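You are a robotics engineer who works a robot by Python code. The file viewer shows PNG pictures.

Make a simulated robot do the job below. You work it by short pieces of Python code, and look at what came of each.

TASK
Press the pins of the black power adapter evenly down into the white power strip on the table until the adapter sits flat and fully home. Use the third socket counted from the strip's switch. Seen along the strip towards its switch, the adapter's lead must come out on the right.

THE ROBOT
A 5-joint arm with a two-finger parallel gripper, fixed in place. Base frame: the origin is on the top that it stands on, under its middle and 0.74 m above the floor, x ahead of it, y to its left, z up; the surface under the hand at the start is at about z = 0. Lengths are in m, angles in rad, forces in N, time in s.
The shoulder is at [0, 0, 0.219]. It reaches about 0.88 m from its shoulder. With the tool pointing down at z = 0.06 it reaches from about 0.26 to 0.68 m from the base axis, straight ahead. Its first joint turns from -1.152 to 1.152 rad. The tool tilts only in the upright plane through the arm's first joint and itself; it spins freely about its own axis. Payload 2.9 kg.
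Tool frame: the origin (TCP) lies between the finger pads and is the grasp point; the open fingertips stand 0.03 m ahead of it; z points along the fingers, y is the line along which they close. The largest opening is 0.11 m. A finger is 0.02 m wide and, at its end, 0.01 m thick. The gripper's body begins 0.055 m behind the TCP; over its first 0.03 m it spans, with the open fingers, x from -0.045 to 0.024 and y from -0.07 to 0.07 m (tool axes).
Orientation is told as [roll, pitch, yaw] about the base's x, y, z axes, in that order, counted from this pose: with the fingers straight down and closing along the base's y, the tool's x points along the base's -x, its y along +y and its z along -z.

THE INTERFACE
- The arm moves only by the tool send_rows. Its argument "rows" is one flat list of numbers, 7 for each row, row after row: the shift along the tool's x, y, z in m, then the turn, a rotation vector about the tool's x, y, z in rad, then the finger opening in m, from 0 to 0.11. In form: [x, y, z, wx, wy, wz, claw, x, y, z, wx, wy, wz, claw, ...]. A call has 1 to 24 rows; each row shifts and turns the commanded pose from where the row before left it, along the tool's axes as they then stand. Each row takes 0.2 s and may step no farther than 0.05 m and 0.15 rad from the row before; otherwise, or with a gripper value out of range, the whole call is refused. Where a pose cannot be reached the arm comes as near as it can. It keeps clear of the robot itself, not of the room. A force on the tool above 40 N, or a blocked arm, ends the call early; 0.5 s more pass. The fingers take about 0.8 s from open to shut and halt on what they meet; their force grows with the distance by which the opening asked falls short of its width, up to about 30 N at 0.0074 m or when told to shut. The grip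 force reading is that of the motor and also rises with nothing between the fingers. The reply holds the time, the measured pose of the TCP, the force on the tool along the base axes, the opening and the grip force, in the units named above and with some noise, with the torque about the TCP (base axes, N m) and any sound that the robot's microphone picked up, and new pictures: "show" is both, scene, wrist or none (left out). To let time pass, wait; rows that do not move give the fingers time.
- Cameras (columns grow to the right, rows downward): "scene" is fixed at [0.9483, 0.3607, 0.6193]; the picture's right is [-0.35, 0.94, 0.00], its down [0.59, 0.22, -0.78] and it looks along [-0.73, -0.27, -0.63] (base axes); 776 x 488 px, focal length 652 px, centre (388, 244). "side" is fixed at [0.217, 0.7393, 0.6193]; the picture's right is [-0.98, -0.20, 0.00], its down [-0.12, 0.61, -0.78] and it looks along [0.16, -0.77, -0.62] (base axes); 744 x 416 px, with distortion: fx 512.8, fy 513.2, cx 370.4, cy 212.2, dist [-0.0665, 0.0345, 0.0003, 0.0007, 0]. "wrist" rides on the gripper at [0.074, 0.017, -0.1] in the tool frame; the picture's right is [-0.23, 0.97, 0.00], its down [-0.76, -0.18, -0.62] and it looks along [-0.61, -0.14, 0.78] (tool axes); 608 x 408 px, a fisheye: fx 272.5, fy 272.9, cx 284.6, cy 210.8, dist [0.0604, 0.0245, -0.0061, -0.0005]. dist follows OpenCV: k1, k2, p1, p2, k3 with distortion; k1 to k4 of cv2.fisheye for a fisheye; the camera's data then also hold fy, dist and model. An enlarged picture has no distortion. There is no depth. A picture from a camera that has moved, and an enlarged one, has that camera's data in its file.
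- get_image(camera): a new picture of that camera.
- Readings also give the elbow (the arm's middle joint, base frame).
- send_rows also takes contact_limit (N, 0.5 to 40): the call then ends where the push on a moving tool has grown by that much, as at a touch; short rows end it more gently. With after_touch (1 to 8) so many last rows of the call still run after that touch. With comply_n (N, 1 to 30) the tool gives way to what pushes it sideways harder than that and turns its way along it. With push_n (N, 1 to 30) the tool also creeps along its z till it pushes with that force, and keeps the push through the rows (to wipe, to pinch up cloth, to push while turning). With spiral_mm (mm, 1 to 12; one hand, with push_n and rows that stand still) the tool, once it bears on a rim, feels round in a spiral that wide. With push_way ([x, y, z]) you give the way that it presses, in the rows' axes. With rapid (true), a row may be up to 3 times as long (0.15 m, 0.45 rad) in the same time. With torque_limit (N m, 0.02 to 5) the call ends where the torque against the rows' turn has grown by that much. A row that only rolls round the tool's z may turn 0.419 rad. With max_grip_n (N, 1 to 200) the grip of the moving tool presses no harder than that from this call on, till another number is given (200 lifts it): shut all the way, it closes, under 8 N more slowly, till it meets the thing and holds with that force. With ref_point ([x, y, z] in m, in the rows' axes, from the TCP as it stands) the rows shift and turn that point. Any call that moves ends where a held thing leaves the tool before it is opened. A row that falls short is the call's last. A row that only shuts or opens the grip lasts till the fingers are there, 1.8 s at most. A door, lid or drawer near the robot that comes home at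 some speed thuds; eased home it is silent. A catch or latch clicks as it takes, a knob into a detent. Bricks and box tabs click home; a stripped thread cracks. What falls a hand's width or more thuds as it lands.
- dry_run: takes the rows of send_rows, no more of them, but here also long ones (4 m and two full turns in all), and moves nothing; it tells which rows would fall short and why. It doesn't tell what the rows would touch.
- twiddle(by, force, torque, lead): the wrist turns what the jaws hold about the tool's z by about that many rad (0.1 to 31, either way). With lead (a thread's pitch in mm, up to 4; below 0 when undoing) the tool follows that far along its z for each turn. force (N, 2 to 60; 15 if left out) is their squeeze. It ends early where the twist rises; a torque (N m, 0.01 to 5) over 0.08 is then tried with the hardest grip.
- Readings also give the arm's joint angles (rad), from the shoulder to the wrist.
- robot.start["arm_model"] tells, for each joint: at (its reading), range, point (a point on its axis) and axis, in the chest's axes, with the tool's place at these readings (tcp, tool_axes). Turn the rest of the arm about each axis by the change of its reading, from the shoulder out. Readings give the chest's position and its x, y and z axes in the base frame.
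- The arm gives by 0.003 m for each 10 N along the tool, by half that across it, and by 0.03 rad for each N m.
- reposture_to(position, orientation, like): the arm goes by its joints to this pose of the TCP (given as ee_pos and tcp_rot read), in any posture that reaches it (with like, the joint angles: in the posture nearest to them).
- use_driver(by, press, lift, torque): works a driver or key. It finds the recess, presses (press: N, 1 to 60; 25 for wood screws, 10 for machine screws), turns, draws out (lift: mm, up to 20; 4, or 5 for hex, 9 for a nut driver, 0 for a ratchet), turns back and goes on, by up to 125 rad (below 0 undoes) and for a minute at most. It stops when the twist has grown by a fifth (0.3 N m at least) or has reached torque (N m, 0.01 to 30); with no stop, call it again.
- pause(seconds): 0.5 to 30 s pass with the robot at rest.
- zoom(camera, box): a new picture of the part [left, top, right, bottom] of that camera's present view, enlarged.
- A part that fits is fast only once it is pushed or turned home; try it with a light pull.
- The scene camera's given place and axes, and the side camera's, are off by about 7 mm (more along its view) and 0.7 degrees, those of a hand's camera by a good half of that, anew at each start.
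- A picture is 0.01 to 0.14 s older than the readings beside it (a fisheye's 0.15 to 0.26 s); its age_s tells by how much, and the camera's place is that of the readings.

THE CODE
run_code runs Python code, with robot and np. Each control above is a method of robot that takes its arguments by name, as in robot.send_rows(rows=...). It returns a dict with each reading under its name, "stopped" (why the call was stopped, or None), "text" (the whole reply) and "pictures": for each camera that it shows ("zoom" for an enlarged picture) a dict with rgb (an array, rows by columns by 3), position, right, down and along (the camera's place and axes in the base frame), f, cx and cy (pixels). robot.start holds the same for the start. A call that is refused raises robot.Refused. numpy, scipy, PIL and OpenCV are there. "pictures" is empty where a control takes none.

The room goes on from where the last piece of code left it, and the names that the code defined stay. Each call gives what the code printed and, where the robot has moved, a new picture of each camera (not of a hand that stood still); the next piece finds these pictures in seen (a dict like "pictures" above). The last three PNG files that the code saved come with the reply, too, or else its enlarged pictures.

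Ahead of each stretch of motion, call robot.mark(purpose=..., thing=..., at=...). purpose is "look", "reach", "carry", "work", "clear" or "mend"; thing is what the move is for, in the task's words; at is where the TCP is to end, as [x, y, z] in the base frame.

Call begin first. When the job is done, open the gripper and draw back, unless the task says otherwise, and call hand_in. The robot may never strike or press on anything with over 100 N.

Request:
begin()

```text
The code runs in /workdir/runs/start0.
time_s: 0.0
ee_pos: [0.4361, -0.0016, 0.3146]
tcp_rot: [-0.001, 0.0, 0.001]
force: [1.0, -0.1, 0.6]
wrist_torque: [-0.01, 0.02, -0.03]
gripper_width: 0.11
grasp_force: 0.0
joint angles: [0.005, 0.202, 0.0, 1.543, 0.0, 1.395, -0.005]
elbow: [0.0995, 0.0023, 0.5455]
chest position: [0.0007, 0.0001, 0.2188]
chest axes: [[1.0, 0.0, 0.0], [0.0, 1.0, 0.0], [0.0, 0.0, 1.0]]
at 0 s; pictures: scene, wrist, side
```

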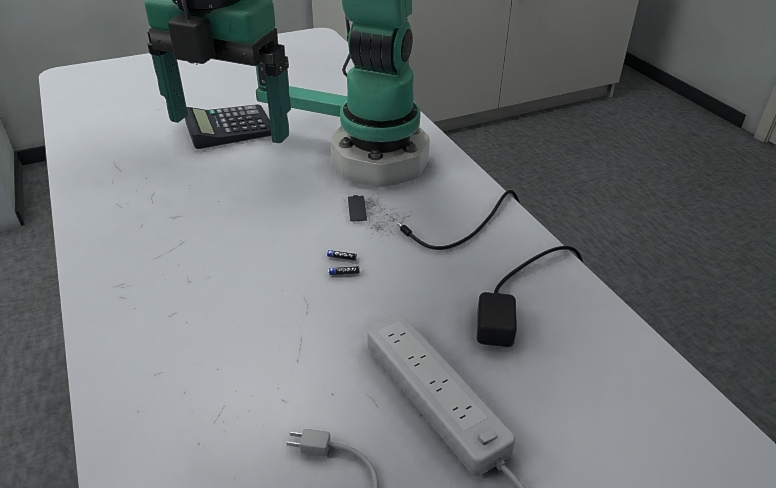

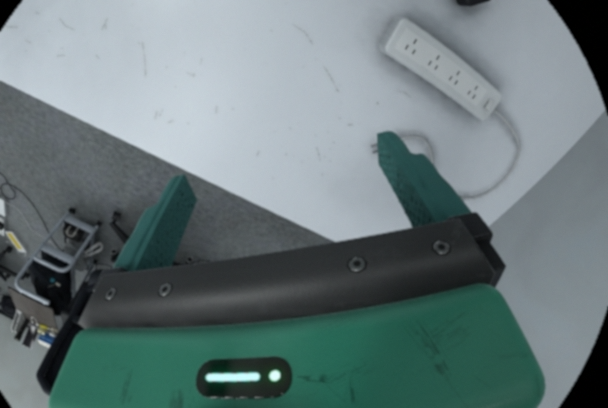

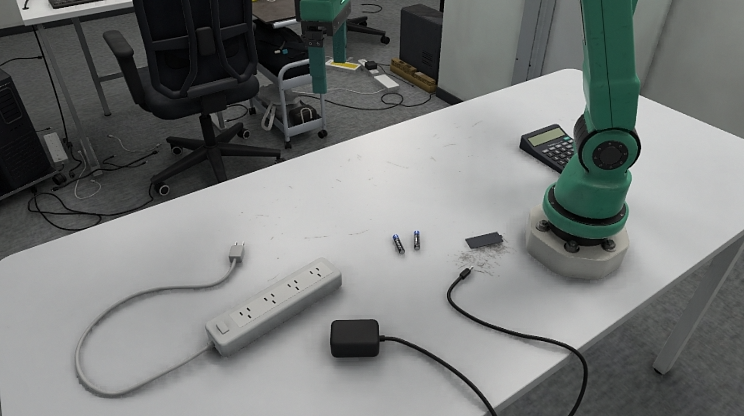

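```python
print(robot.start.keys())
print(robot.start['arm_model'])
for k,p in robot.start['pictures'].items():
    print(k,{a:b for a,b in p.items() if a!='rgb'})
from PIL import Image
def sv(p,name): Image.fromarray(np.asarray(p['rgb']).astype(np.uint8)).save(name)
z1=robot.zoom(camera='scene',box=[440,265,560,365])['pictures']['zoom']
z2=robot.zoom(camera='side',box=[305,295,425,380])['pictures']['zoom']
z3=robot.zoom(camera='scene',box=[340,305,540,488])['pictures']['zoom']
sv(z1,'z1.png');sv(z2,'z2.png');sv(z3,'z3.png')
for p in (z1,z2,z3): print(p['rgb'].shape,{a:b for a,b in p.items() if a!='rgb'})
```

```text
dict_keys(['stopped', 'text', 'time_s', 'ee_pos', 'tcp_rot', 'force', 'wrist_torque', 'gripper_width', 'grasp_force', 'joint angles', 'elbow', 'chest position', 'chest axes', 'pictures', 'arm_model'])
{'at': [0.00506, 0.20316, 0.0, 1.54374, 0.0, 1.39469, -0.00506], 'range': [[-1.11701, 1.11701], [-1.46608, 2.05949], [0.0, 0.0], [0.03491, 2.56563], [0.0, 0.0], [-1.8675, 2.16421], [-3.00197, 3.00197]], 'point': [[0.0, 0.0, -0.119], [0.0, 0.0, 0.0], [0.0206, -0.0001, 0.0999], [0.0971, -0.0005, 0.3271], [0.2093, -0.0011, 0.3367], [0.4369, -0.0022, 0.2962], [0.4369, -0.0022, 0.2302]], 'axis': [[0.0, 0.0, -1.0], [0.0051, 1.0, 0.0], [0.0, 0.0, 0.0], [0.0051, 1.0, 0.0], [0.0, 0.0, 0.0], [0.0051, 1.0, 0.0], [0.0, 0.0, -1.0]], 'slides': [False, False, False, False, False, False, False], 'tcp': [0.4369, -0.0022, 0.0952], 'tool_axes': [[-1.0, 0.0, 0.0], [0.0, 1.0, 0.0], [0.0, 0.0, -1.0]]}
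scene {'position': array([0.9483, 0.3607, 0.6193]), 'right': array([-0.3489,  0.9372,  0.    ]), 'down': array([ 0.588 ,  0.2189, -0.7786]), 'along': array([-0.7297, -0.2717, -0.6275]), 'f': 652.2, 'cx': 388.0, 'cy': 244.0, 'age_s': 0.094}
wrist {'position': array([0.3621, 0.0138, 0.4153]), 'right': array([2.271e-01, 9.739e-01, 3.000e-04]), 'down': array([ 0.7611, -0.1777,  0.6238]), 'along': array([ 0.6075, -0.1415, -0.7816]), 'f': 272.5, 'cx': 284.6, 'cy': 210.8, 'fy': 272.9, 'dist': array([ 0.0604,  0.0245, -0.0061, -0.0005]), 'model': 'fisheye', 'age_s': 0.199}
side {'position': array([0.217 , 0.7393, 0.6193]), 'right': array([-0.98  , -0.1992,  0.    ]), 'down': array([-0.1236,  0.6078, -0.7844]), 'along': array([ 0.1563, -0.7687, -0.6203]), 'f': 512.8, 'cx': 370.4, 'cy': 212.2, 'fy': 513.2, 'dist': array([-0.0665,  0.0345,  0.0003,  0.0007,  0.    ]), 'model': 'radial', 'age_s': 0.069}
(488, 776, 3) {'position': array([0.9483, 0.3607, 0.6193]), 'right': array([-0.3489,  0.9372,  0.    ]), 'down': array([ 0.588 ,  0.2189, -0.7786]), 'along': array([-0.7297, -0.2717, -0.6275]), 'f': 3182.6, 'cx': -158.6, 'cy': -102.5, 'age_s': 0.094}
(417, 744, 3) {'position': array([0.217 , 0.7393, 0.6193]), 'right': array([-0.98  , -0.1992,  0.    ]), 'down': array([-0.1236,  0.6078, -0.7844]), 'along': array([ 0.1563, -0.7687, -0.6203]), 'f': 2483.3, 'cx': 398.7, 'cy': -401.4, 'age_s': 0.069}
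(488, 776, 3) {'position': array([0.9483, 0.3607, 0.6193]), 'right': array([-0.3489,  0.9372,  0.    ]), 'down': array([ 0.588 ,  0.2189, -0.7786]), 'along': array([-0.7297, -0.2717, -0.6275]), 'f': 1739.1, 'cx': 249.3, 'cy': -162.7, 'age_s': 0.094}
at 0 s; pictures: z1.png, z2.png, z3.png
```

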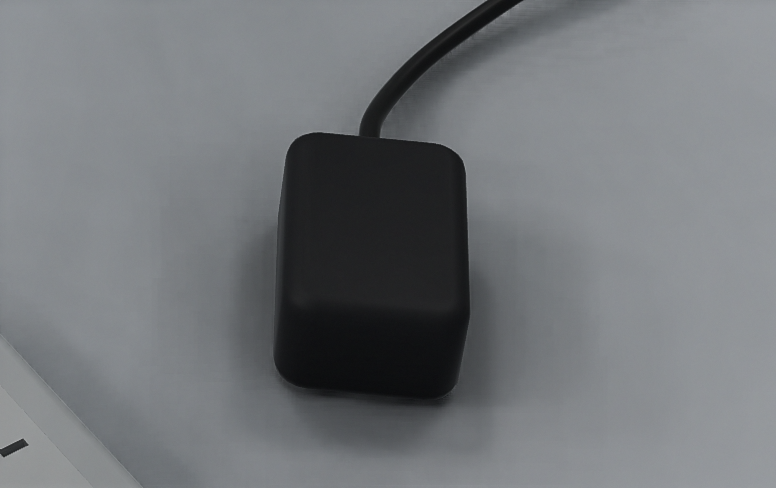

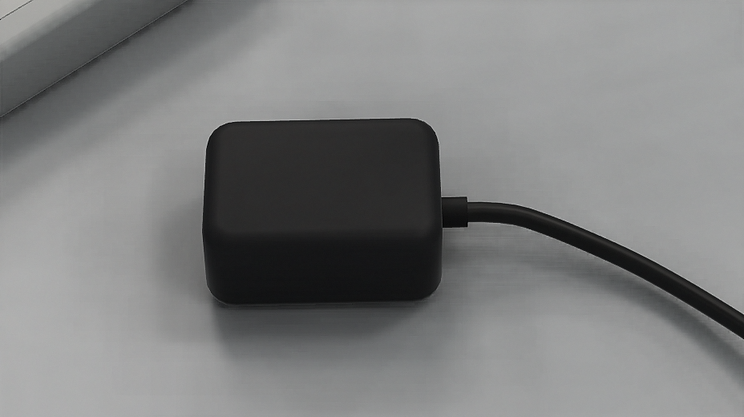

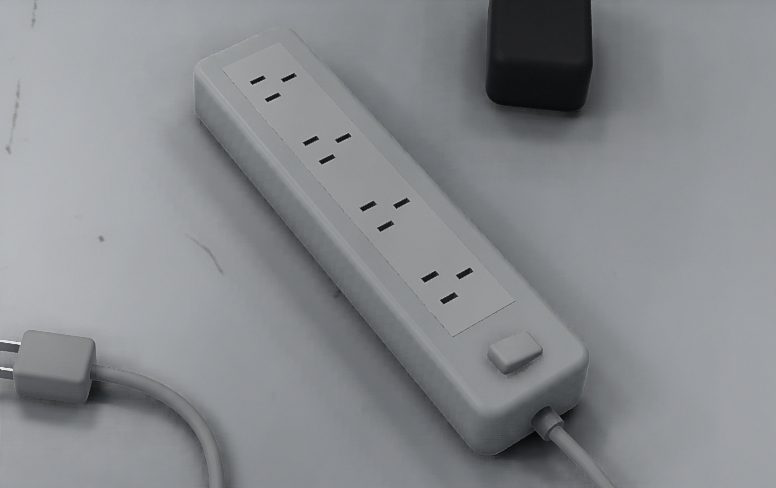

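```python
import cv2
z4=robot.zoom(camera='side',box=[195,250,355,365])['pictures']['zoom']
z5=robot.zoom(camera='scene',box=[365,315,465,400])['pictures']['zoom']
z6=robot.zoom(camera='wrist',box=[370,0,520,130])['pictures']['zoom']
sv(z4,'z4.png');sv(z5,'z5.png');sv(z6,'z6.png')
for p in (z4,z5,z6): print(p['rgb'].shape,{a:b for a,b in p.items() if a!='rgb'})
```

```text
(417, 744, 3) {'position': array([0.217 , 0.7393, 0.6193]), 'right': array([-0.98  , -0.1992,  0.    ]), 'down': array([-0.1236,  0.6078, -0.7844]), 'along': array([ 0.1563, -0.7687, -0.6203]), 'f': 1830.3, 'cx': 716.6, 'cy': -135.0, 'age_s': 0.069}
(488, 776, 3) {'position': array([0.9483, 0.3607, 0.6193]), 'right': array([-0.3489,  0.9372,  0.    ]), 'down': array([ 0.588 ,  0.2189, -0.7786]), 'along': array([-0.7297, -0.2717, -0.6275]), 'f': 3744.2, 'cx': 233.0, 'cy': -407.6, 'age_s': 0.094}
(608, 608, 3) {'position': array([0.3621, 0.0138, 0.4153]), 'right': array([2.271e-01, 9.739e-01, 3.000e-04]), 'down': array([ 0.7611, -0.1777,  0.6238]), 'along': array([ 0.6075, -0.1415, -0.7816]), 'f': 601.9, 'cx': -198.6, 'cy': 758.3, 'age_s': 0.199}
at 0 s; pictures: z4.png, z5.png, z6.png
```

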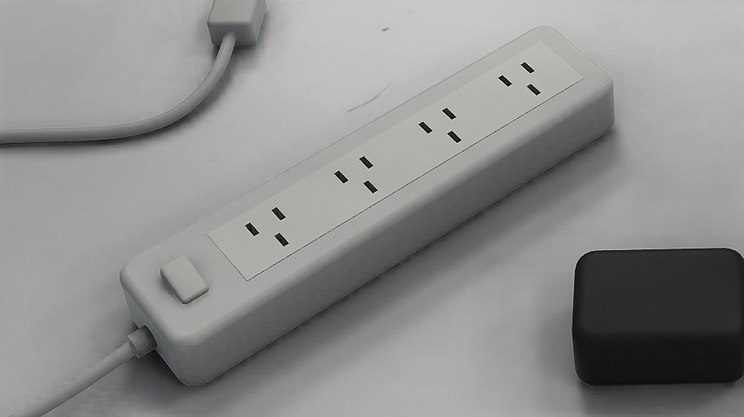

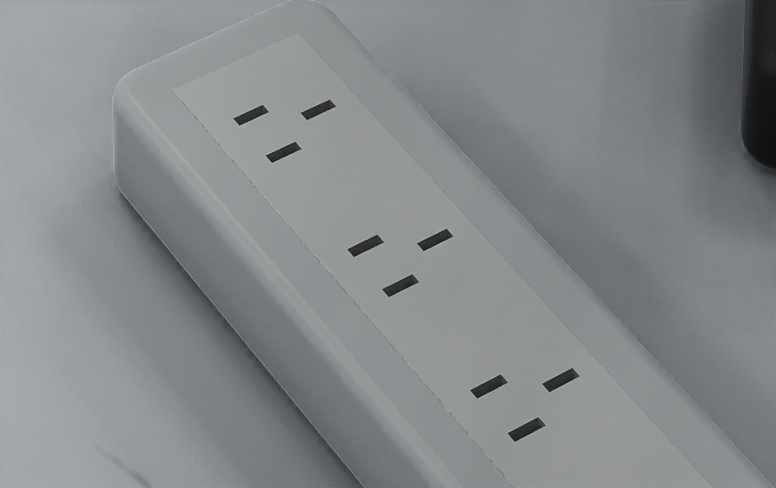

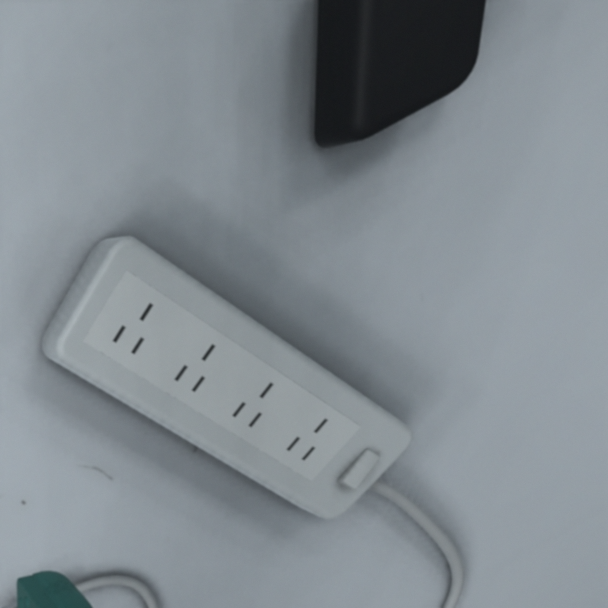

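```python
from scipy.spatial.transform import Rotation as Rot
from scipy.optimize import least_squares
from scipy import ndimage as ndi
np.set_printoptions(precision=4,suppress=True,linewidth=150)
def camR(p):
    M=np.array([p['right'],p['down'],p['along']]).T
    U,_,Vt=np.linalg.svd(M); return U@Vt
def ray(p,u,v):
    d=camR(p)@np.array([(u-p['cx'])/p['f'],(v-p['cy'])/p.get('fy',p['f']),1.0]); return d/np.linalg.norm(d)
def onz(p,u,v,z):
    d=ray(p,u,v); o=np.array(p['position']); return o+d*(z-o[2])/d[2]
def proj(p,X):
    Y=(np.atleast_2d(X)-p['position'])@camR(p)
    return np.c_[p['f']*Y[:,0]/Y[:,2]+p['cx'],p.get('fy',p['f'])*Y[:,1]/Y[:,2]+p['cy']]
def tri(obs):
    A=np.zeros((3,3));b=np.zeros(3)
    for p,u,v in obs:
        d=ray(p,u,v);M=np.eye(3)-np.outer(d,d);A+=M;b+=M@p['position']
    X=np.linalg.solve(A,b)
    return X,[np.linalg.norm(np.cross(X-p['position'],ray(p,u,v))) for p,u,v in obs]
def cent(p,u,v,r):
    g=np.asarray(p['rgb']).astype(float).mean(2)
    u=int(round(u));v=int(round(v))
    w=g[v-r:v+r+1,u-r:u+r+1]; bg=np.percentile(w,70); lo=w.min()
    m=w<(bg+lo)/2
    lab,n=ndi.label(m)
    best=min(range(1,n+1),key=lambda i:np.hypot(*(np.array(ndi.center_of_mass(lab==i))-r)))
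    mm=ndi.binary_dilation(lab==best,iterations=2)
    wt=np.clip((bg-w)/(bg-lo)/0.55,0,1)*mm
    wt[wt<0.15]=0
    cy,cx=ndi.center_of_mass(wt)
    return np.array([u-r+cx,v-r+cy])
# order: socket 1..4 from switch; each: pair near switch, pair far, single
s3=[(449,298),(430,277),(464,273),(385,226),(368,206),(401,203),(327,159),(310,141),(343,138),(272,97),(257,80),(289,77)]
s4=[(252,229),(278,213),(282,239),(341,177),(365,162),(370,187),(425,127),(449,113),(454,136),(505,80),(527,67),(533,89)]
s6=[(309,453),(293,443),(321,425),(255,419),(239,409),(266,389),(198,383),(181,372),(208,352),(138,345),(119,334),(146,311)]
c3=np.array([cent(z3,*a,13) for a in s3]);c4=np.array([cent(z4,*a,12) for a in s4]);c6=np.array([cent(z6,*a,11) for a in s6])
for i in range(12):
    X,e=tri([(z3,*c3[i]),(z4,*c4[i])]);X2,e2=tri([(z3,*c3[i]),(z4,*c4[i]),(z6,*c6[i])])
    print(i,X,np.array(e),X2,np.array(e2))
```

```text
0 [0.5091 0.2834 0.0245] [0.0016 0.0016] [0.5088 0.2846 0.026 ] [0.002  0.0019 0.0015]
1 [0.5014 0.2732 0.0245] [0.0016 0.0016] [0.5012 0.2745 0.026 ] [0.002  0.0019 0.0015]
2 [0.4948 0.2862 0.0245] [0.0016 0.0016] [0.4946 0.2874 0.026 ] [0.002  0.0019 0.0015]
3 [0.4828 0.2484 0.0245] [0.0015 0.0015] [0.4826 0.2498 0.0262] [0.002  0.0018 0.0016]
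4 [0.4751 0.2383 0.0245] [0.0014 0.0014] [0.475  0.2397 0.0262] [0.002  0.0018 0.0016]
5 [0.4685 0.2512 0.0245] [0.0015 0.0015] [0.4684 0.2526 0.0262] [0.002  0.0018 0.0015]
6 [0.4565 0.2134 0.0246] [0.0014 0.0014] [0.4565 0.215  0.0264] [0.0021 0.0018 0.0017]
7 [0.4488 0.2032 0.0245] [0.0013 0.0013] [0.4489 0.2049 0.0264] [0.002  0.0018 0.0017]
8 [0.4422 0.2162 0.0246] [0.0014 0.0014] [0.4423 0.2178 0.0264] [0.002  0.0018 0.0016]
9 [0.4302 0.1784 0.0246] [0.0013 0.0013] [0.4304 0.1803 0.0266] [0.0021 0.0018 0.0018]
10 [0.4225 0.1682 0.0247] [0.0013 0.0013] [0.4228 0.1701 0.0267] [0.0021 0.0018 0.0018]
11 [0.4159 0.1812 0.0246] [0.0013 0.0013] [0.4161 0.1831 0.0266] [0.0021 0.0019 0.0017]
at 0 s; pictures: none, as the robot has not moved
```

```python
def gam(p,g=0.5):
    return (255*(np.asarray(p['rgb'])/255.)**g).astype(np.uint8)
za=robot.zoom(camera='scene',box=[460,282,536,362])['pictures']['zoom']
zb=robot.zoom(camera='side',box=[320,305,400,374])['pictures']['zoom']
im=np.zeros((488+417,776,3),np.uint8); im[:488]=gam(za); im[488:,:744]=gam(zb)
Image.fromarray(im).save('a.png')
zf1=robot.zoom(camera='scene',box=[140,40,310,150])['pictures']['zoom']
zf2=robot.zoom(camera='side',box=[270,0,390,105])['pictures']['zoom']
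sv(zf1,'zf1.png');sv(zf2,'zf2.png')
```

```text
at 0 s; pictures: a.png, zf1.png, zf2.png
```

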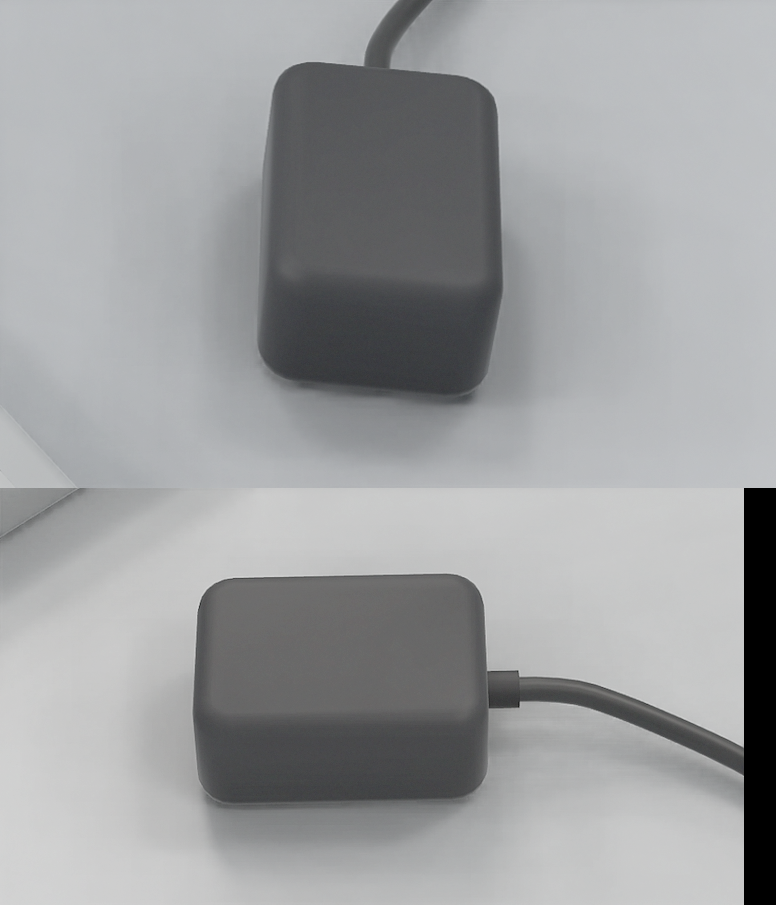

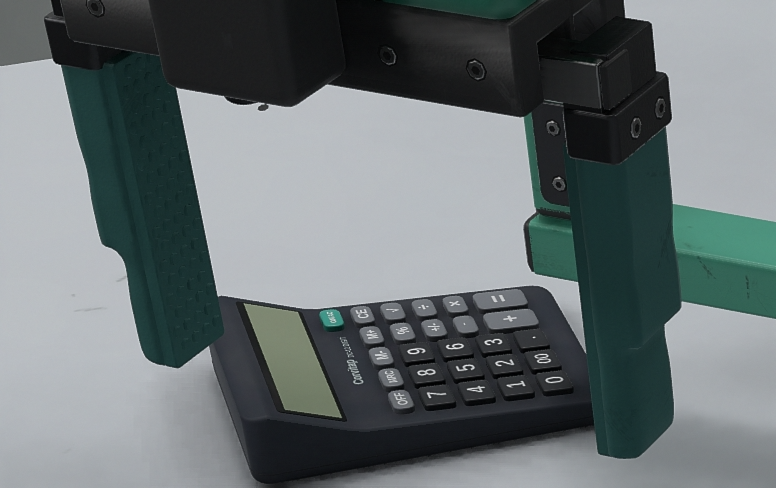

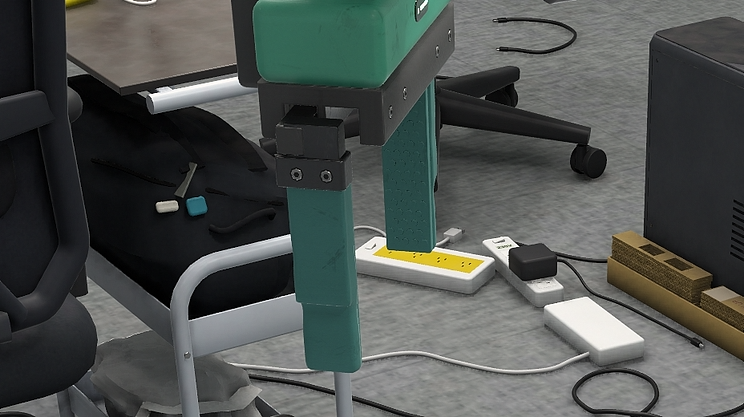

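```python
def sil(p,seed,thr=None,k=41):
    g=np.asarray(p['rgb']).astype(np.float32).mean(2)
    m=(g<thr).astype(np.uint8)
    m=cv2.morphologyEx(m,cv2.MORPH_OPEN,cv2.getStructuringElement(cv2.MORPH_ELLIPSE,(k,k)))
    lab,n=ndi.label(m); m=(lab==lab[seed[1],seed[0]]).astype(np.uint8)
    c=max(cv2.findContours(m,cv2.RETR_EXTERNAL,cv2.CHAIN_APPROX_NONE)[0],key=len)[:,0,:].astype(float)
    cs=ndi.gaussian_filter1d(c,4,axis=0,mode='wrap')
    t=np.roll(cs,-1,0)-np.roll(cs,1,0);t/=np.linalg.norm(t,axis=1)[:,None]
    nn=np.c_[t[:,1],-t[:,0]]; 
    if np.mean(((cs-cs.mean(0))*nn).sum(1))<0: nn=-nn
    gs=ndi.gaussian_filter(np.log(g+10),0.8)
    s=np.arange(-7,5,0.25);out=[]
    for a,b in zip(cs,nn):
        pr=ndi.map_coordinates(gs,[a[1]+s*b[1],a[0]+s*b[0]],order=1)
        d=np.gradient(pr);d=ndi.gaussian_filter1d(d,2); i=np.argmax(d)
        if d[i]>0.03: out.append(a+s[i]*b)
    return np.array(out)
def tangent_planes(p,pts,n=72):
    N=[]
    for a in np.arange(n)*2*np.pi/n:
        d=np.array([np.cos(a),np.sin(a)]); h=np.sort(pts@d)[-3]
        nc=np.array([d[0]*p['f'],d[1]*p['f'],d[0]*p['cx']+d[1]*p['cy']-h]);nc/=np.linalg.norm(nc)
        N.append(nc)
    return np.array(N)
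def raydist(o,D,c,R,h,r):
    # signed distance of rays to the rounded box
    ol=(o-c)@R; Dl=D@R; t0=-(Dl@ol)
    lo=t0-0.06;hi=t0+0.06
    def sd(t):
        q=np.abs(ol+Dl*t[:,None])-(h-r); return np.linalg.norm(np.maximum(q,0),axis=1)+np.minimum(q.max(1),0)-r
    for _ in range(45):
        a=lo+(hi-lo)*.382;b=lo+(hi-lo)*.618;m=sd(a)<sd(b);hi=np.where(m,b,hi);lo=np.where(m,lo,a)
    return sd((lo+hi)/2)
def rays(p,pts):
    D=np.c_[(pts[:,0]-p['cx'])/p['f'],(pts[:,1]-p['cy'])/p.get('fy',p['f']),np.ones(len(pts))]@camR(p).T
    return D/np.linalg.norm(D,axis=1)[:,None]
ea=sil(za,(380,200),60,45);eb=sil(zb,(340,180),70,45)
Da=rays(za,ea[::4]);Db=rays(zb,eb[::4])
nperp=np.cross(Da.mean(0),Db.mean(0));nperp/=np.linalg.norm(nperp)
for free in (0,1):
    def res(x):
        R=Rot.from_euler('xyz',[x[3]*free,x[4]*free,x[5]]).as_matrix()
        return np.r_[raydist(za['position']+nperp*x[10],Da,x[:3],R,x[6:9],x[9]),raydist(zb['position']-nperp*x[10],Db,x[:3],R,x[6:9],x[9])]*1000
    s=least_squares(res,[0.33,0.33,0.03,0,0,0.2,0.028,0.02,0.015,0.005,0],loss='soft_l1',f_scale=0.2,x_scale=[.01]*3+[.1]*3+[.01]*5,diff_step=None)
    print(s.x,np.std(s.fun))
# fingertips drawn in
def toolR(rot): return Rot.from_euler('xyz',rot).as_matrix()@np.diag([-1,1,-1.])
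def draw_f(p,r,name):
    im=np.ascontiguousarray(p['rgb']).astype(np.uint8).copy();R=toolR(r['tcp_rot']);w=r['gripper_width']/2
    for sg in(-1,1):
        P=np.array([[-.01,sg*w,.03],[.01,sg*w,.03],[.01,sg*(w+.01),.03],[-.01,sg*(w+.01),.03]])@R.T+r['ee_pos']
        cv2.polylines(im,[np.round(proj(p,P)).astype(np.int32)],True,(255,0,0),1)
    Image.fromarray(im).save(name)
draw_f(zf1,robot.start,'f1.png');draw_f(zf2,robot.start,'f2.png')
```

```text
[ 0.3379  0.2975  0.0158  4.9487 -2.2682  0.2183  0.0553  0.0484  0.     -0.0126  0.0066] 2.93128061605992e-09
[ 0.3347  0.2909  0.0156 -0.0443  0.0779  0.191   0.062   0.0502  0.     -0.0127  0.0078] 2.99359599285359e-09
at 0 s; pictures: f1.png, f2.png
```

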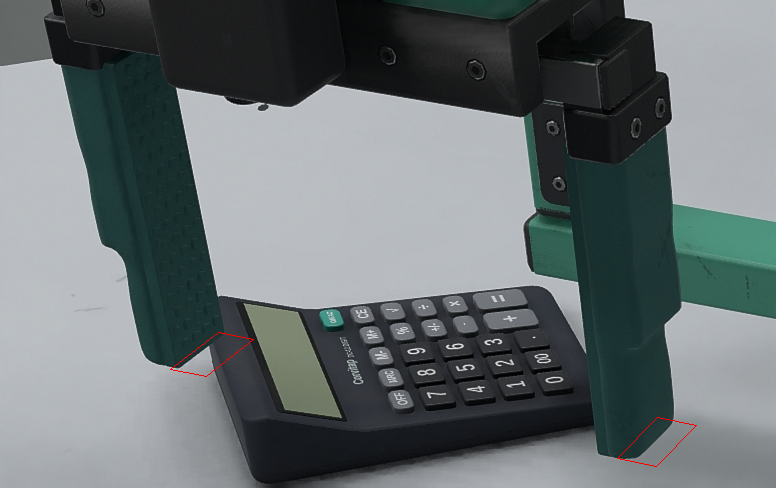

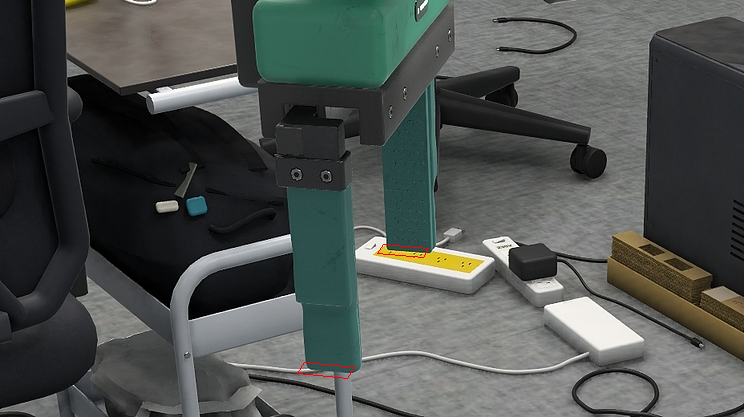

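```python
Na=tangent_planes(za,ea);Nb=tangent_planes(zb,eb)
def supp(o,N,c,R,h,r): return N@(c-o)+np.abs(N@R)@(h-r)+r
for free in (0,1):
    def res(x):
        R=Rot.from_euler('xyz',[x[3]*free,x[4]*free,x[5]]).as_matrix()
        return np.r_[supp(za['position']+nperp*x[10],Na@camR(za).T,x[:3],R,x[6:9],x[9])*1000,supp(zb['position']-nperp*x[10],Nb@camR(zb).T,x[:3],R,x[6:9],x[9])*1000,x[3:5]*.1]
    s=least_squares(res,[0.33,0.30,0.03,0,0,0.2,0.028,0.02,0.015,0.005,0],loss='soft_l1',f_scale=0.2,x_scale=[.01]*3+[.1]*3+[.01]*5)
    print(s.x,np.std(s.fun))
zc1=robot.zoom(camera='scene',box=[310,130,450,285])['pictures']['zoom']
zc2=robot.zoom(camera='side',box=[380,195,640,290])['pictures']['zoom']
sv(zc1,'zc1.png');sv(zc2,'zc2.png')
zw0=robot.zoom(camera='wrist',box=[90,100,480,330])['pictures']['zoom'];sv(zw0,'zw0.png')
```

```text
[ 0.3344  0.2821  0.0093  0.     -0.      0.2307  0.0353  0.0243  0.0191  0.0093  0.0019] 0.43093240721986575
[ 0.3344  0.2821  0.0093 -0.0276  0.0153  0.2319  0.0353  0.0242  0.0188  0.0089  0.002 ] 0.38168111511913255
at 0 s; pictures: zc1.png, zc2.png, zw0.png
```

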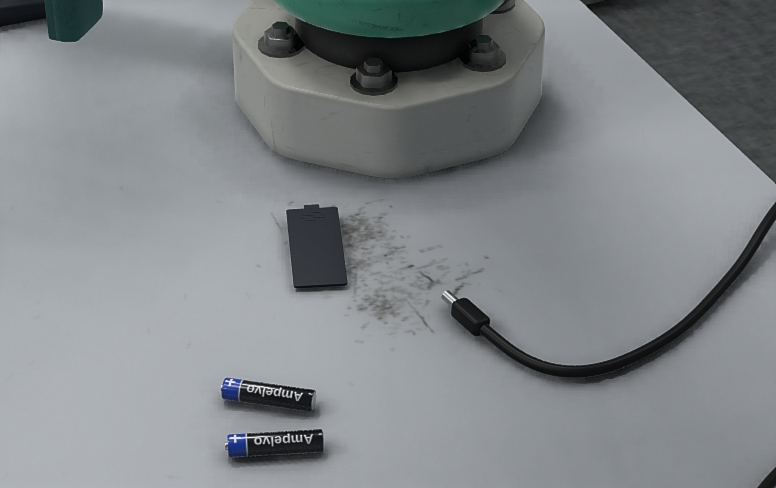

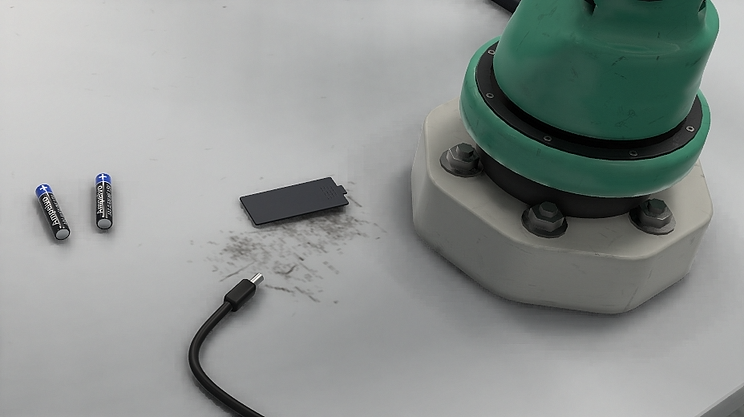

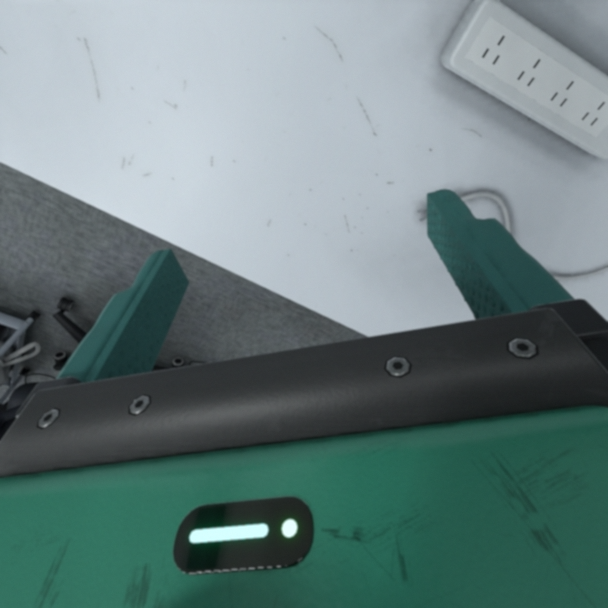

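```python
for nm,o in dict(cov1=[(zc1,293,287),(zc2,240,198)],cov2=[(zc1,346,284),(zc2,256,224)],cov3=[(zc1,287,210),(zc2,330,177)],usb=[(zc1,445,293),(zc2,261,276)],
  b1=[(zc1,374,64),(zc2,463,150)],b2=[(zc1,485,41),(zc2,547,209)],dot=[(z3,101,238),(z4,385,29)],dot3=[(z3,101,238),(z4,385,29),(z6,23,502)]).items():
    X,e=tri(o);print(nm,X,np.array(e))
im=gam(za).copy()
for q in ea[::3]: cv2.circle(im,tuple(np.round(q).astype(int)),0,(255,0,0),-1)
im2=gam(zb).copy()
for q in eb[::3]: cv2.circle(im2,tuple(np.round(q).astype(int)),0,(255,0,0),-1)
I=np.zeros((488+417,776,3),np.uint8); I[:488]=im; I[488:,:744]=im2
Image.fromarray(I).save('a.png')
zd1=robot.zoom(camera='scene',box=[90,220,400,470])['pictures']['zoom']
zd2=robot.zoom(camera='side',box=[200,130,470,290])['pictures']['zoom']
sv(zd1,'zd1.png');sv(zd2,'zd2.png')
```

```text
cov1 [ 0.1876  0.0117 -0.0049] [0.0014 0.0014]
cov2 [ 0.1763  0.036  -0.0043] [0.0017 0.0017]
cov3 [ 0.131  -0.0157 -0.0006] [0.0017 0.0017]
usb [0.1714 0.0876 0.0001] [0.0016 0.0016]
b1 [0.0581 0.0062 0.0523] [0.0015 0.0015]
b2 [0.0135 0.0536 0.0524] [0.0021 0.0021]
dot [ 0.5096  0.1261 -0.0066] [0.0011 0.0011]
dot3 [ 0.5095  0.1287 -0.0042] [0.0024 0.0019 0.0024]
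at 0 s; pictures: a.png, zd1.png, zd2.png
```

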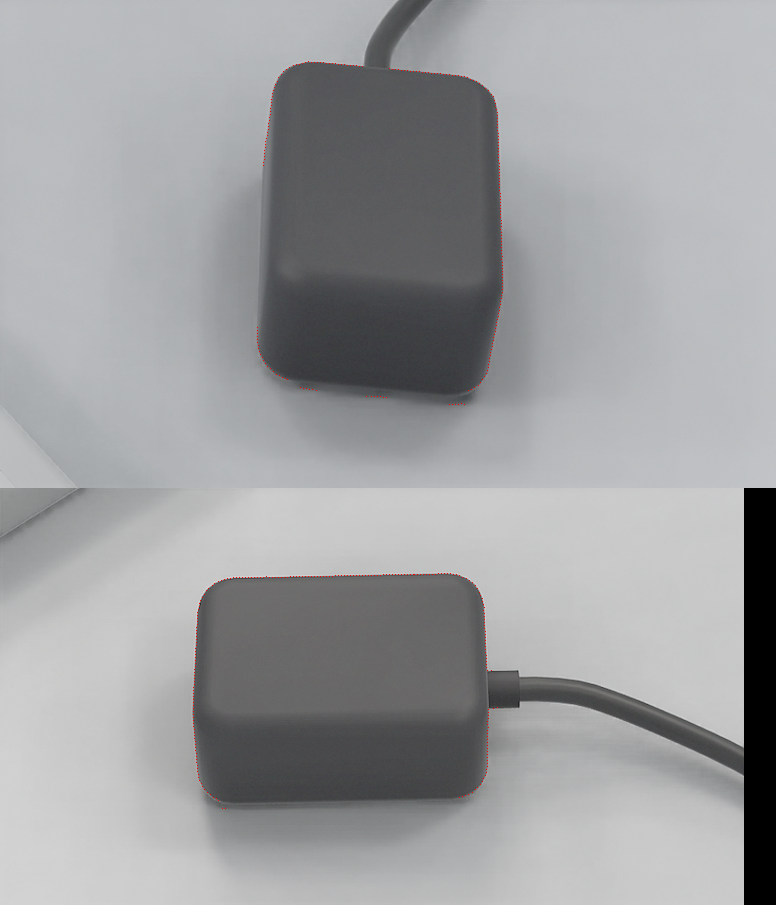

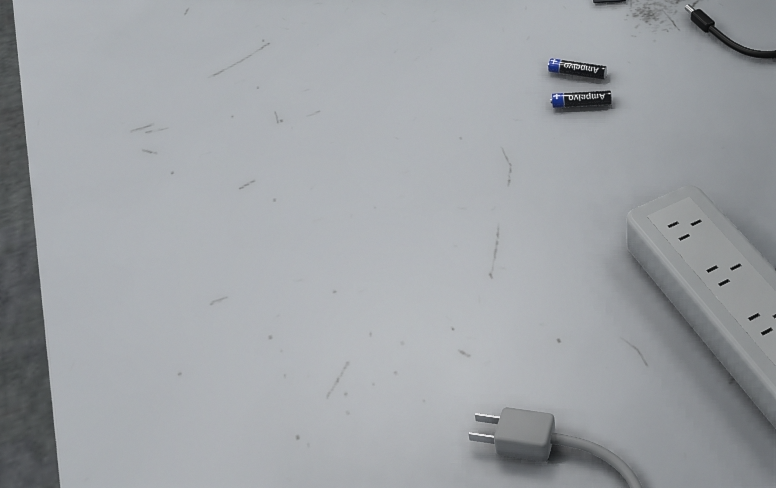

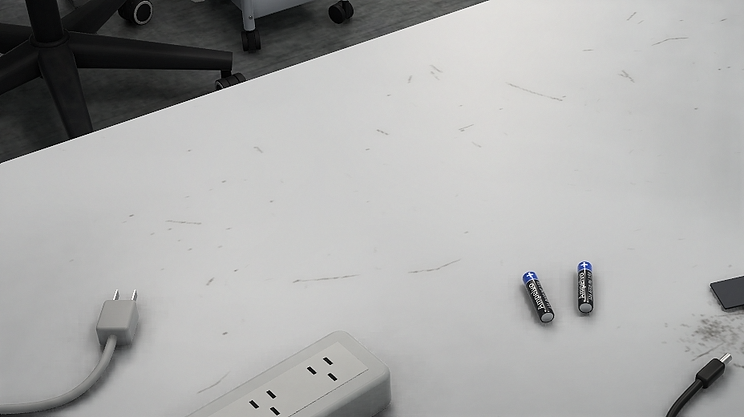

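```python
R0=toolR(robot.start['tcp_rot']);T0=np.array(robot.start['ee_pos'])
for p in (z1,z3,z5,za,zf1,zc1,zd1): p['cam']='scene'
for p in (z2,z4,zb,zf2,zc2,zd2): p['cam']='side'
for p in (z6,zw0): p['cam']='wrist'
CI={'scene':0,'side':1,'wrist':2}
def corr(p,cal):
    c=cal[6*CI[p['cam']]:6*CI[p['cam']]+6]; R=camR(p); R2=R@Rot.from_rotvec(c[3:]).as_matrix()
    q=dict(p);q['position']=np.array(p['position'])+R@c[:3];q['right'],q['down'],q['along']=R2.T;return q
dots1=[(558,340),(452,328),(334,291),(270,337),(180,374),(297,437),(274,200),(172,172),(460,138),(395,373),(491,275),(464,353),(218,300),(247,184),(149,151),(232,116)]
for a in dots1:
    X=onz(zd1,*a,-0.0066);print(a,X,proj(zd2,X)[0].round(),proj(zw0,X)[0].round())
```

```text
(558, 340) [ 0.5105  0.1267 -0.0066] [222. 335.] [426. 151.]
(452, 328) [ 0.5249  0.0619 -0.0066] [234. 271.] [372. 175.]
(334, 291) [ 0.5248 -0.0219 -0.0066] [270. 201.] [305. 191.]
(270, 337) [ 0.5698 -0.039  -0.0066] [222. 181.] [300. 225.]
(180, 374) [ 0.6117 -0.0734 -0.0066] [188. 150.] [283. 256.]
(297, 437) [ 0.6245  0.016  -0.0066] [129. 215.] [347. 251.]
(274, 200) [ 0.4699 -0.1034 -0.0066] [366. 149.] [228. 162.]
(172, 172) [ 0.4716 -0.1857 -0.0066] [389.  95.] [165. 179.]
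(460, 138) [ 0.3704 -0.0135 -0.0066] [464. 233.] [278.  39.]
(395, 373) [ 0.5665  0.0459 -0.0066] [187. 250.] [363. 209.]
(491, 275) [ 0.4783  0.0653 -0.0066] [295. 283.] [370. 135.]
(464, 353) [ 0.5392  0.0776 -0.0066] [208. 283.] [385. 184.]
(218, 300) [ 0.5566 -0.0863 -0.0066] [258. 149.] [263. 224.]
(247, 184) [ 0.4634 -0.1297 -0.0066] [382. 132.] [205. 162.]
(149, 151) [ 0.4597 -0.2145 -0.0066] [410.  78.] [139. 175.]
(232, 116) [ 0.4077 -0.1814 -0.0066] [461. 106.] [142. 123.]
at 0 s; pictures: none, as the robot has not moved
```

```python
def dark(p,u,v,r=3):
    g=ndi.gaussian_filter(np.asarray(p['rgb']).astype(float).mean(2),1.0)
    w=g[v-r:v+r+1,u-r:u+r+1];j,i=np.unravel_index(w.argmin(),w.shape);u+=i-r;v+=j-r
    w=g[v-4:v+5,u-4:u+5];bg=np.percentile(w,80);wt=np.clip(bg-w-0.4*(bg-w.min()),0,None);cy,cx=ndi.center_of_mass(wt)
    return (u-4+cx,v-4+cy)
tab=[[(zd1,558,340),(zd2,224,333),(z3,101,238),(z4,385,29),(z6,23,502),(zw0,430,150)],
[(zd1,452,328),(zd2,236,270),(zw0,376,173)],
[(zd1,334,291),(zd2,271,200),(zw0,310,189)],
[(zd1,270,337),(zd2,224,181),(zw0,305,222)],
[(zd1,180,374),(zd2,189,150),(zw0,288,253)],
[(zd1,297,437),(zd2,131,215),(zw0,351,248)],
[(zd1,274,200),(zd2,367,149),(zw0,234,159)],
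[(zd1,172,172),(zd2,390,95)],
[(zd1,460,138),(zd2,466,232),(zw0,284,37)],
[(zd1,395,373),(zd2,189,248),(zw0,367,207)]]
pts=[]
for o in tab: pts.append(dict(kind='table',obs=[(p,*dark(p,u,v)) for p,u,v in o],sig=0.7))
for i in range(12): pts.append(dict(kind='slot',obs=[(z3,*c3[i]),(z4,*c4[i]),(z6,*c6[i])],sig=0.5,i=i))
# fingertip corners (tool frame)
fing=[([.0095,.0645,.0295],zf2,357,372),([-.0095,.0645,.0295],zf2,307,369),([.0095,-.055,.0295],zf2,431,252),([-.0095,-.055,.0295],zf2,387,249),
      ([-.0095,-.055,.0295],zf1,179,367),([.0095,-.055,.0295],zf1,223,332),([-.0095,.055,.0295],zf1,599,454),([.0095,.0645,.0295],zf1,673,421),
      ([.0095,-.055,.0295],zw0,172,250),([-.0095,-.055,.0295],zw0,189,282),([.0095,.055,.0295],zw0,427,194)]
def slotpos(sp,i):
    c=np.array([sp[0],sp[1],sp[2]]);a=np.array([np.cos(sp[3]),np.sin(sp[3]),0]);l=np.array([-a[1],a[0],0])
    k,j=divmod(i,3);return c+a*sp[4]*(2-k)+[a*sp[5]/2,-a*sp[5]/2,l*sp[6]][j]
def ba_res(x):
    cal=x[:18];sp=x[18:25];r=[];k=25;cache={}
    def C(p):
        if id(p) not in cache: cache[id(p)]=corr(p,cal)
        return cache[id(p)]
    for P in pts:
        if P['kind']=='table': X=np.r_[x[k:k+2],0];k+=2
        else: X=slotpos(sp,P['i'])
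        for p,u,v in P['obs']: r+=list((proj(C(p),X)[0]-[u,v])/P['sig'])
    for Xt,p,u,v in fing: r+=list((proj(C(p),T0+R0@Xt)[0]-[u,v])/2.5)
    r+=list(cal/np.array([.005,.005,.008,.009,.009,.009]*2+[.003,.003,.004,.005,.005,.005]))
    return np.array(r)
x0=np.r_[np.zeros(18),0.4527,0.2083,0.031,0.926,0.0438,0.0127,0.013,np.concatenate([onz(*P['obs'][0],0)[:2] for P in pts if P['kind']=='table'])]
s=least_squares(ba_res,x0,loss='soft_l1',x_scale=0.01);cal=s.x[:18];sp=s.x[18:25];xba=s.x
cov=np.linalg.inv(s.jac.T@s.jac)
print(cal.reshape(3,6),sp,np.sqrt(np.diag(cov))[18:25],np.std(s.fun),s.fun[-40:])
ea2=ea[ea[:,1]<380];ea2=np.r_[ea2,[[310,381],[380,388],[440,393],[465,392.5],[480,383]]]
eb2=eb[eb[:,1]<308];eb2=np.r_[eb2,[[230,313],[300,312],[380,310.5],[450,309]]]
qa,qb=corr(za,cal),corr(zb,cal);Na=tangent_planes(za,np.repeat(ea2,3,0));Nb=tangent_planes(zb,np.repeat(eb2,3,0))
for free in (1,0):
    def res(x):
        R=Rot.from_euler('xyz',[x[3]*free,x[4]*free,x[5]]).as_matrix()
        return np.r_[supp(qa['position']+nperp*x[10],Na@camR(qa).T,x[:3],R,x[6:9],x[9])*1000,supp(qb['position']-nperp*x[10],Nb@camR(qb).T,x[:3],R,x[6:9],x[9])*1000,x[3:5]*.1]
    s=least_squares(res,[0.33,0.30,0.03,0,0,0.2,0.028,0.02,0.015,0.005,0],loss='soft_l1',f_scale=0.2,x_scale=[.01]*3+[.1]*3+[.01]*5)
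    print(s.x,np.std(s.fun))
ad=s.x
```

```text
[[-0.0004  0.0014  0.0057  0.0038  0.0075 -0.0064]
 [-0.0022  0.0015 -0.0016 -0.0006 -0.0019  0.0015]
 [ 0.0037  0.0016 -0.0027 -0.0009  0.0008  0.0008]] [0.4532 0.2155 0.0305 0.9258 0.0432 0.0126 0.013 ] [0.0009 0.0009 0.0004 0.0031 0.0001 0.0001 0.0001] 0.2792533081192967 [-0.6648 -0.0022  0.2268 -0.486  -0.5538 -0.0848 -0.1194 -0.2204  0.5997 -0.0072  1.3801 -0.0989 -1.3057 -0.7384 -0.4147  0.0068  0.3404 -0.502
  0.8148  0.1272 -0.2851 -0.0328 -0.0757  0.2875  0.7138  0.4215  0.8368 -0.7123 -0.4302  0.3043 -0.1958 -0.0657 -0.2103  0.1625  1.2415  0.5325
 -0.6722 -0.1782  0.1574  0.157 ]
[0.3357 0.2885 0.0162 0.0059 0.0007 0.2216 0.035  0.024  0.0173 0.0082 0.0002] 0.23916138706248455
[ 0.3357  0.2885  0.0162 -0.     -0.      0.2222  0.035   0.024   0.0173  0.0082  0.0002] 0.24101723011712667
at 0 s; pictures: none, as the robot has not moved
```

```python
cmd=dict(p=np.array([0.4365,-0.0018,0.3143]),yaw=0.0,w=0.11)
def mkrows(P,Y,W,start=None):
    st=start or cmd;p=st['p'].copy();y=st['yaw'];rows=[]
    for q,yy,w in zip(P,Y,W):
        d=toolR([0,0,y]).T@(np.array(q)-p);rows+=[*map(float,d),0.,0.,float(-(yy-y)),float(w)];p=np.array(q);y=yy
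    return rows
def ease(n):
    t=np.arange(1,n+1)/n;return (1-np.cos(np.pi*t))/2
def bez(ctrl,s):
    from math import comb
    ctrl=np.array(ctrl,float);n=len(ctrl)-1;t=np.linspace(0,1,400)[:,None]
    B=sum(comb(n,i)*t**i*(1-t)**(n-i)*ctrl[i] for i in range(n+1))
    L=np.r_[0,np.cumsum(np.linalg.norm(np.diff(B,axis=0),axis=1))];L/=L[-1]
    return np.array([np.interp(s,L,B[:,k]) for k in range(3)]).T
def send(P,Y,W,**kw):
    r=robot.send_rows(rows=mkrows(P,Y,W),**kw);cmd.update(p=np.array(P[-1],float),yaw=float(Y[-1]),w=float(W[-1]));print(r['text']);return r
n=13;s_=ease(n);goal=np.array([0.3357,0.2885,0.105])
P=bez([cmd['p'],[0.39,0.14,0.27],[0.3357,0.2885,0.20],goal],s_);Y=0.222*s_;W=0.11+(0.076-0.11)*s_
rows=mkrows(P,Y,W);print(np.linalg.norm(np.reshape(rows,(-1,7))[:,:3],axis=1).max())
print(robot.dry_run(rows=rows)['text'])
robot.mark(purpose='reach',thing='black power adapter',at=[0.3357,0.2885,0.035])
r1=send(P,Y,W)
```

```text
0.04719040583451491
every row is in reach
time_s: 3.1
ee_pos: [0.3352, 0.2876, 0.1051]
tcp_rot: [0.001, 0.002, 0.221]
force: [-0.6, 0.2, 0.6]
wrist_torque: [0.0, 0.02, 0.02]
gripper_width: 0.0759
grasp_force: 0.1
joint angles: [-0.709, 0.442, 0.0, 1.871, 0.0, 0.831, 0.487]
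elbow: [0.1277, 0.1115, 0.514]
joints allow a turn about the tool's z of: [2.443, -3.491]
chest position: [0.0007, 0.0001, 0.2188]
chest axes: [[1.0, 0.0, 0.0], [0.0, 1.0, 0.0], [0.0, 0.0, 1.0]]
at 3 s; pictures: scene, wrist, side
```

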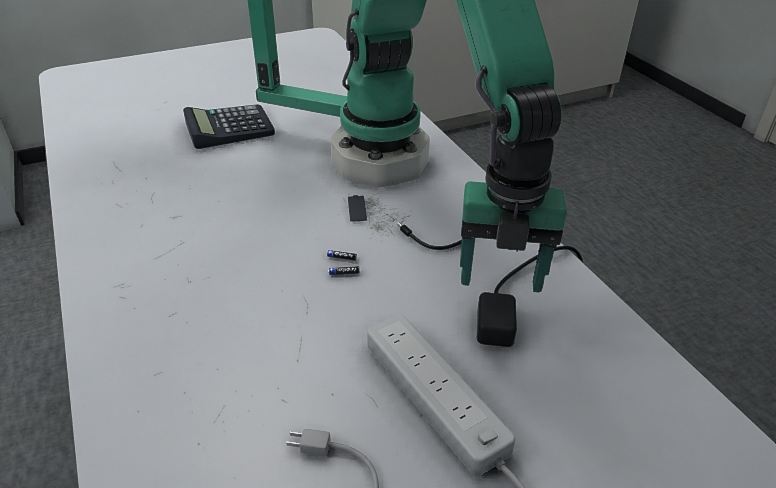

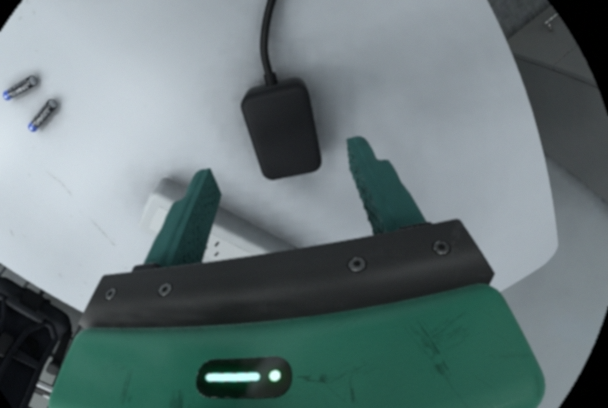

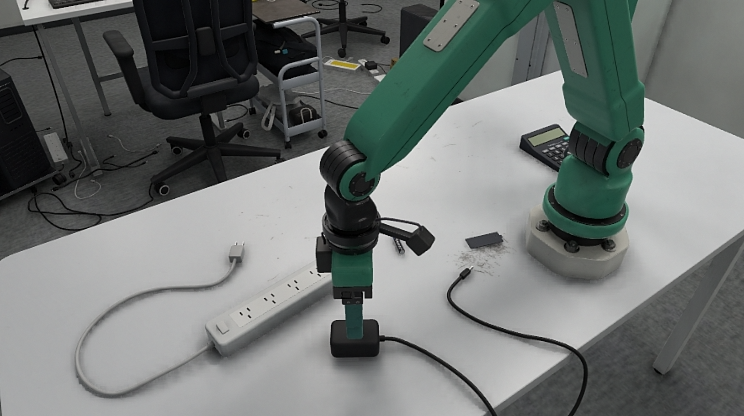

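```python
def zoom(cam,box):
    p=robot.zoom(camera=cam,box=box)['pictures']['zoom'];p['cam']=cam;return p
g1=zoom('scene',[445,225,575,350]);g2=zoom('side',[315,280,400,365]);g3=zoom('wrist',[170,50,400,240])
def boxpts(c,R,h,r):
    rng=np.random.default_rng(0);N=rng.normal(size=(6000,3));N/=np.linalg.norm(N,axis=1)[:,None]
    return c+(np.sign(N)*(h-r)+r*N)@R.T
def overlay(p,r,name,box=None,g=0.7):
    q=corr(p,cal);im=np.ascontiguousarray(gam(p,g));R=toolR(r['tcp_rot']);w=r['gripper_width']/2
    for sg in(-1,1):
        P=np.array([[-.01,sg*w,.03],[.01,sg*w,.03],[.01,sg*(w+.01),.03],[-.01,sg*(w+.01),.03]])@R.T+r['ee_pos']
        cv2.polylines(im,[np.round(proj(q,P)).astype(np.int32)],True,(255,0,0),1)
    if box is not None:
        cv2.polylines(im,[cv2.convexHull(np.round(proj(q,boxpts(*box))).astype(np.int32))],True,(255,255,0),1)
    Image.fromarray(im).save(name)
bx=(ad[:3],Rot.from_euler('z',ad[5]).as_matrix(),ad[6:9],ad[9])
for p,nm in((g1,'g1'),(g2,'g2'),(g3,'g3')): overlay(p,r1,nm+'.png',bx)
```

```text
at 3 s; pictures: g1.png, g2.png, g3.png
```

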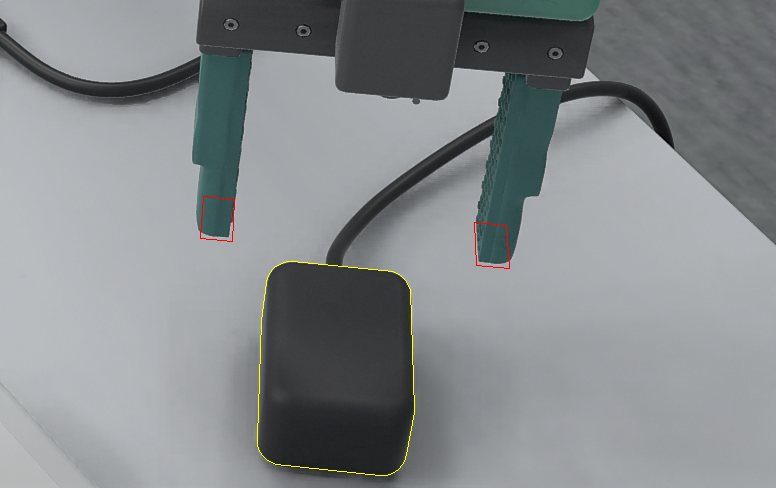

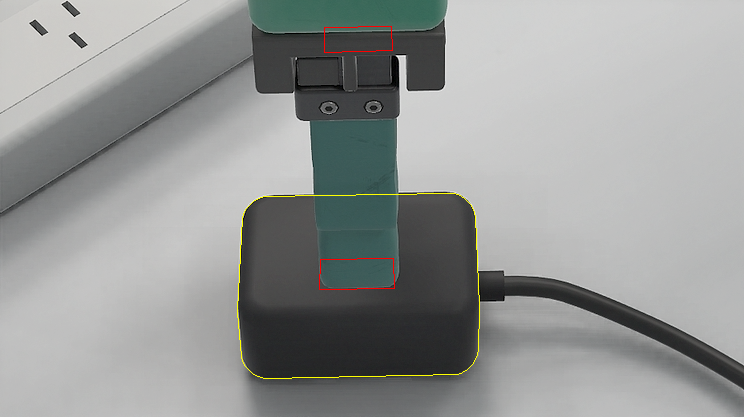

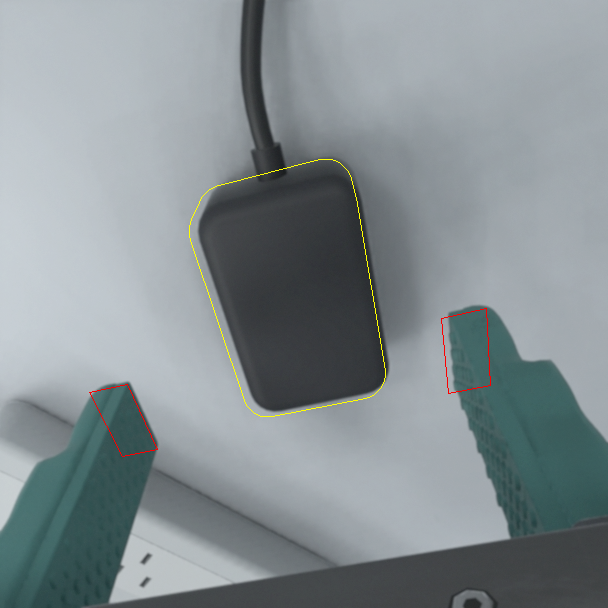

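```python
n=6;s_=ease(n);goal=np.array([0.3358,0.2895,0.0355])
P=list(cmd['p']+(goal-cmd['p'])*s_[:,None])+[goal];Y=[0.222]*(n+1);W=list(0.076+(0.066-0.076)*np.array([0,0,0.35,0.7,1,1]))+[0.0]
r2=send(P,Y,W)
h1=zoom('scene',[445,255,555,355]);h2=zoom('side',[315,290,400,370]);h3=zoom('wrist',[170,80,400,270])
for p,nm in((h1,'g1'),(h2,'g2'),(h3,'g3')): overlay(p,r2,nm+'.png',bx)
```

```text
time_s: 5.8
ee_pos: [0.3366, 0.2895, 0.0358]
tcp_rot: [0.001, 0.002, 0.221]
force: [-0.8, 0.6, 0.5]
wrist_torque: [0.03, -0.02, 0.01]
gripper_width: 0.0468
grasp_force: 30.3
joint angles: [-0.71, 0.585, 0.0, 1.892, 0.0, 0.665, 0.489]
elbow: [0.1591, 0.1382, 0.4851]
joints allow a turn about the tool's z of: [2.443, -3.491]
chest position: [0.0007, 0.0001, 0.2188]
chest axes: [[1.0, 0.0, 0.0], [0.0, 1.0, 0.0], [0.0, 0.0, 1.0]]
at 6 s; pictures: scene, wrist, side, g1.png, g2.png, g3.png
```

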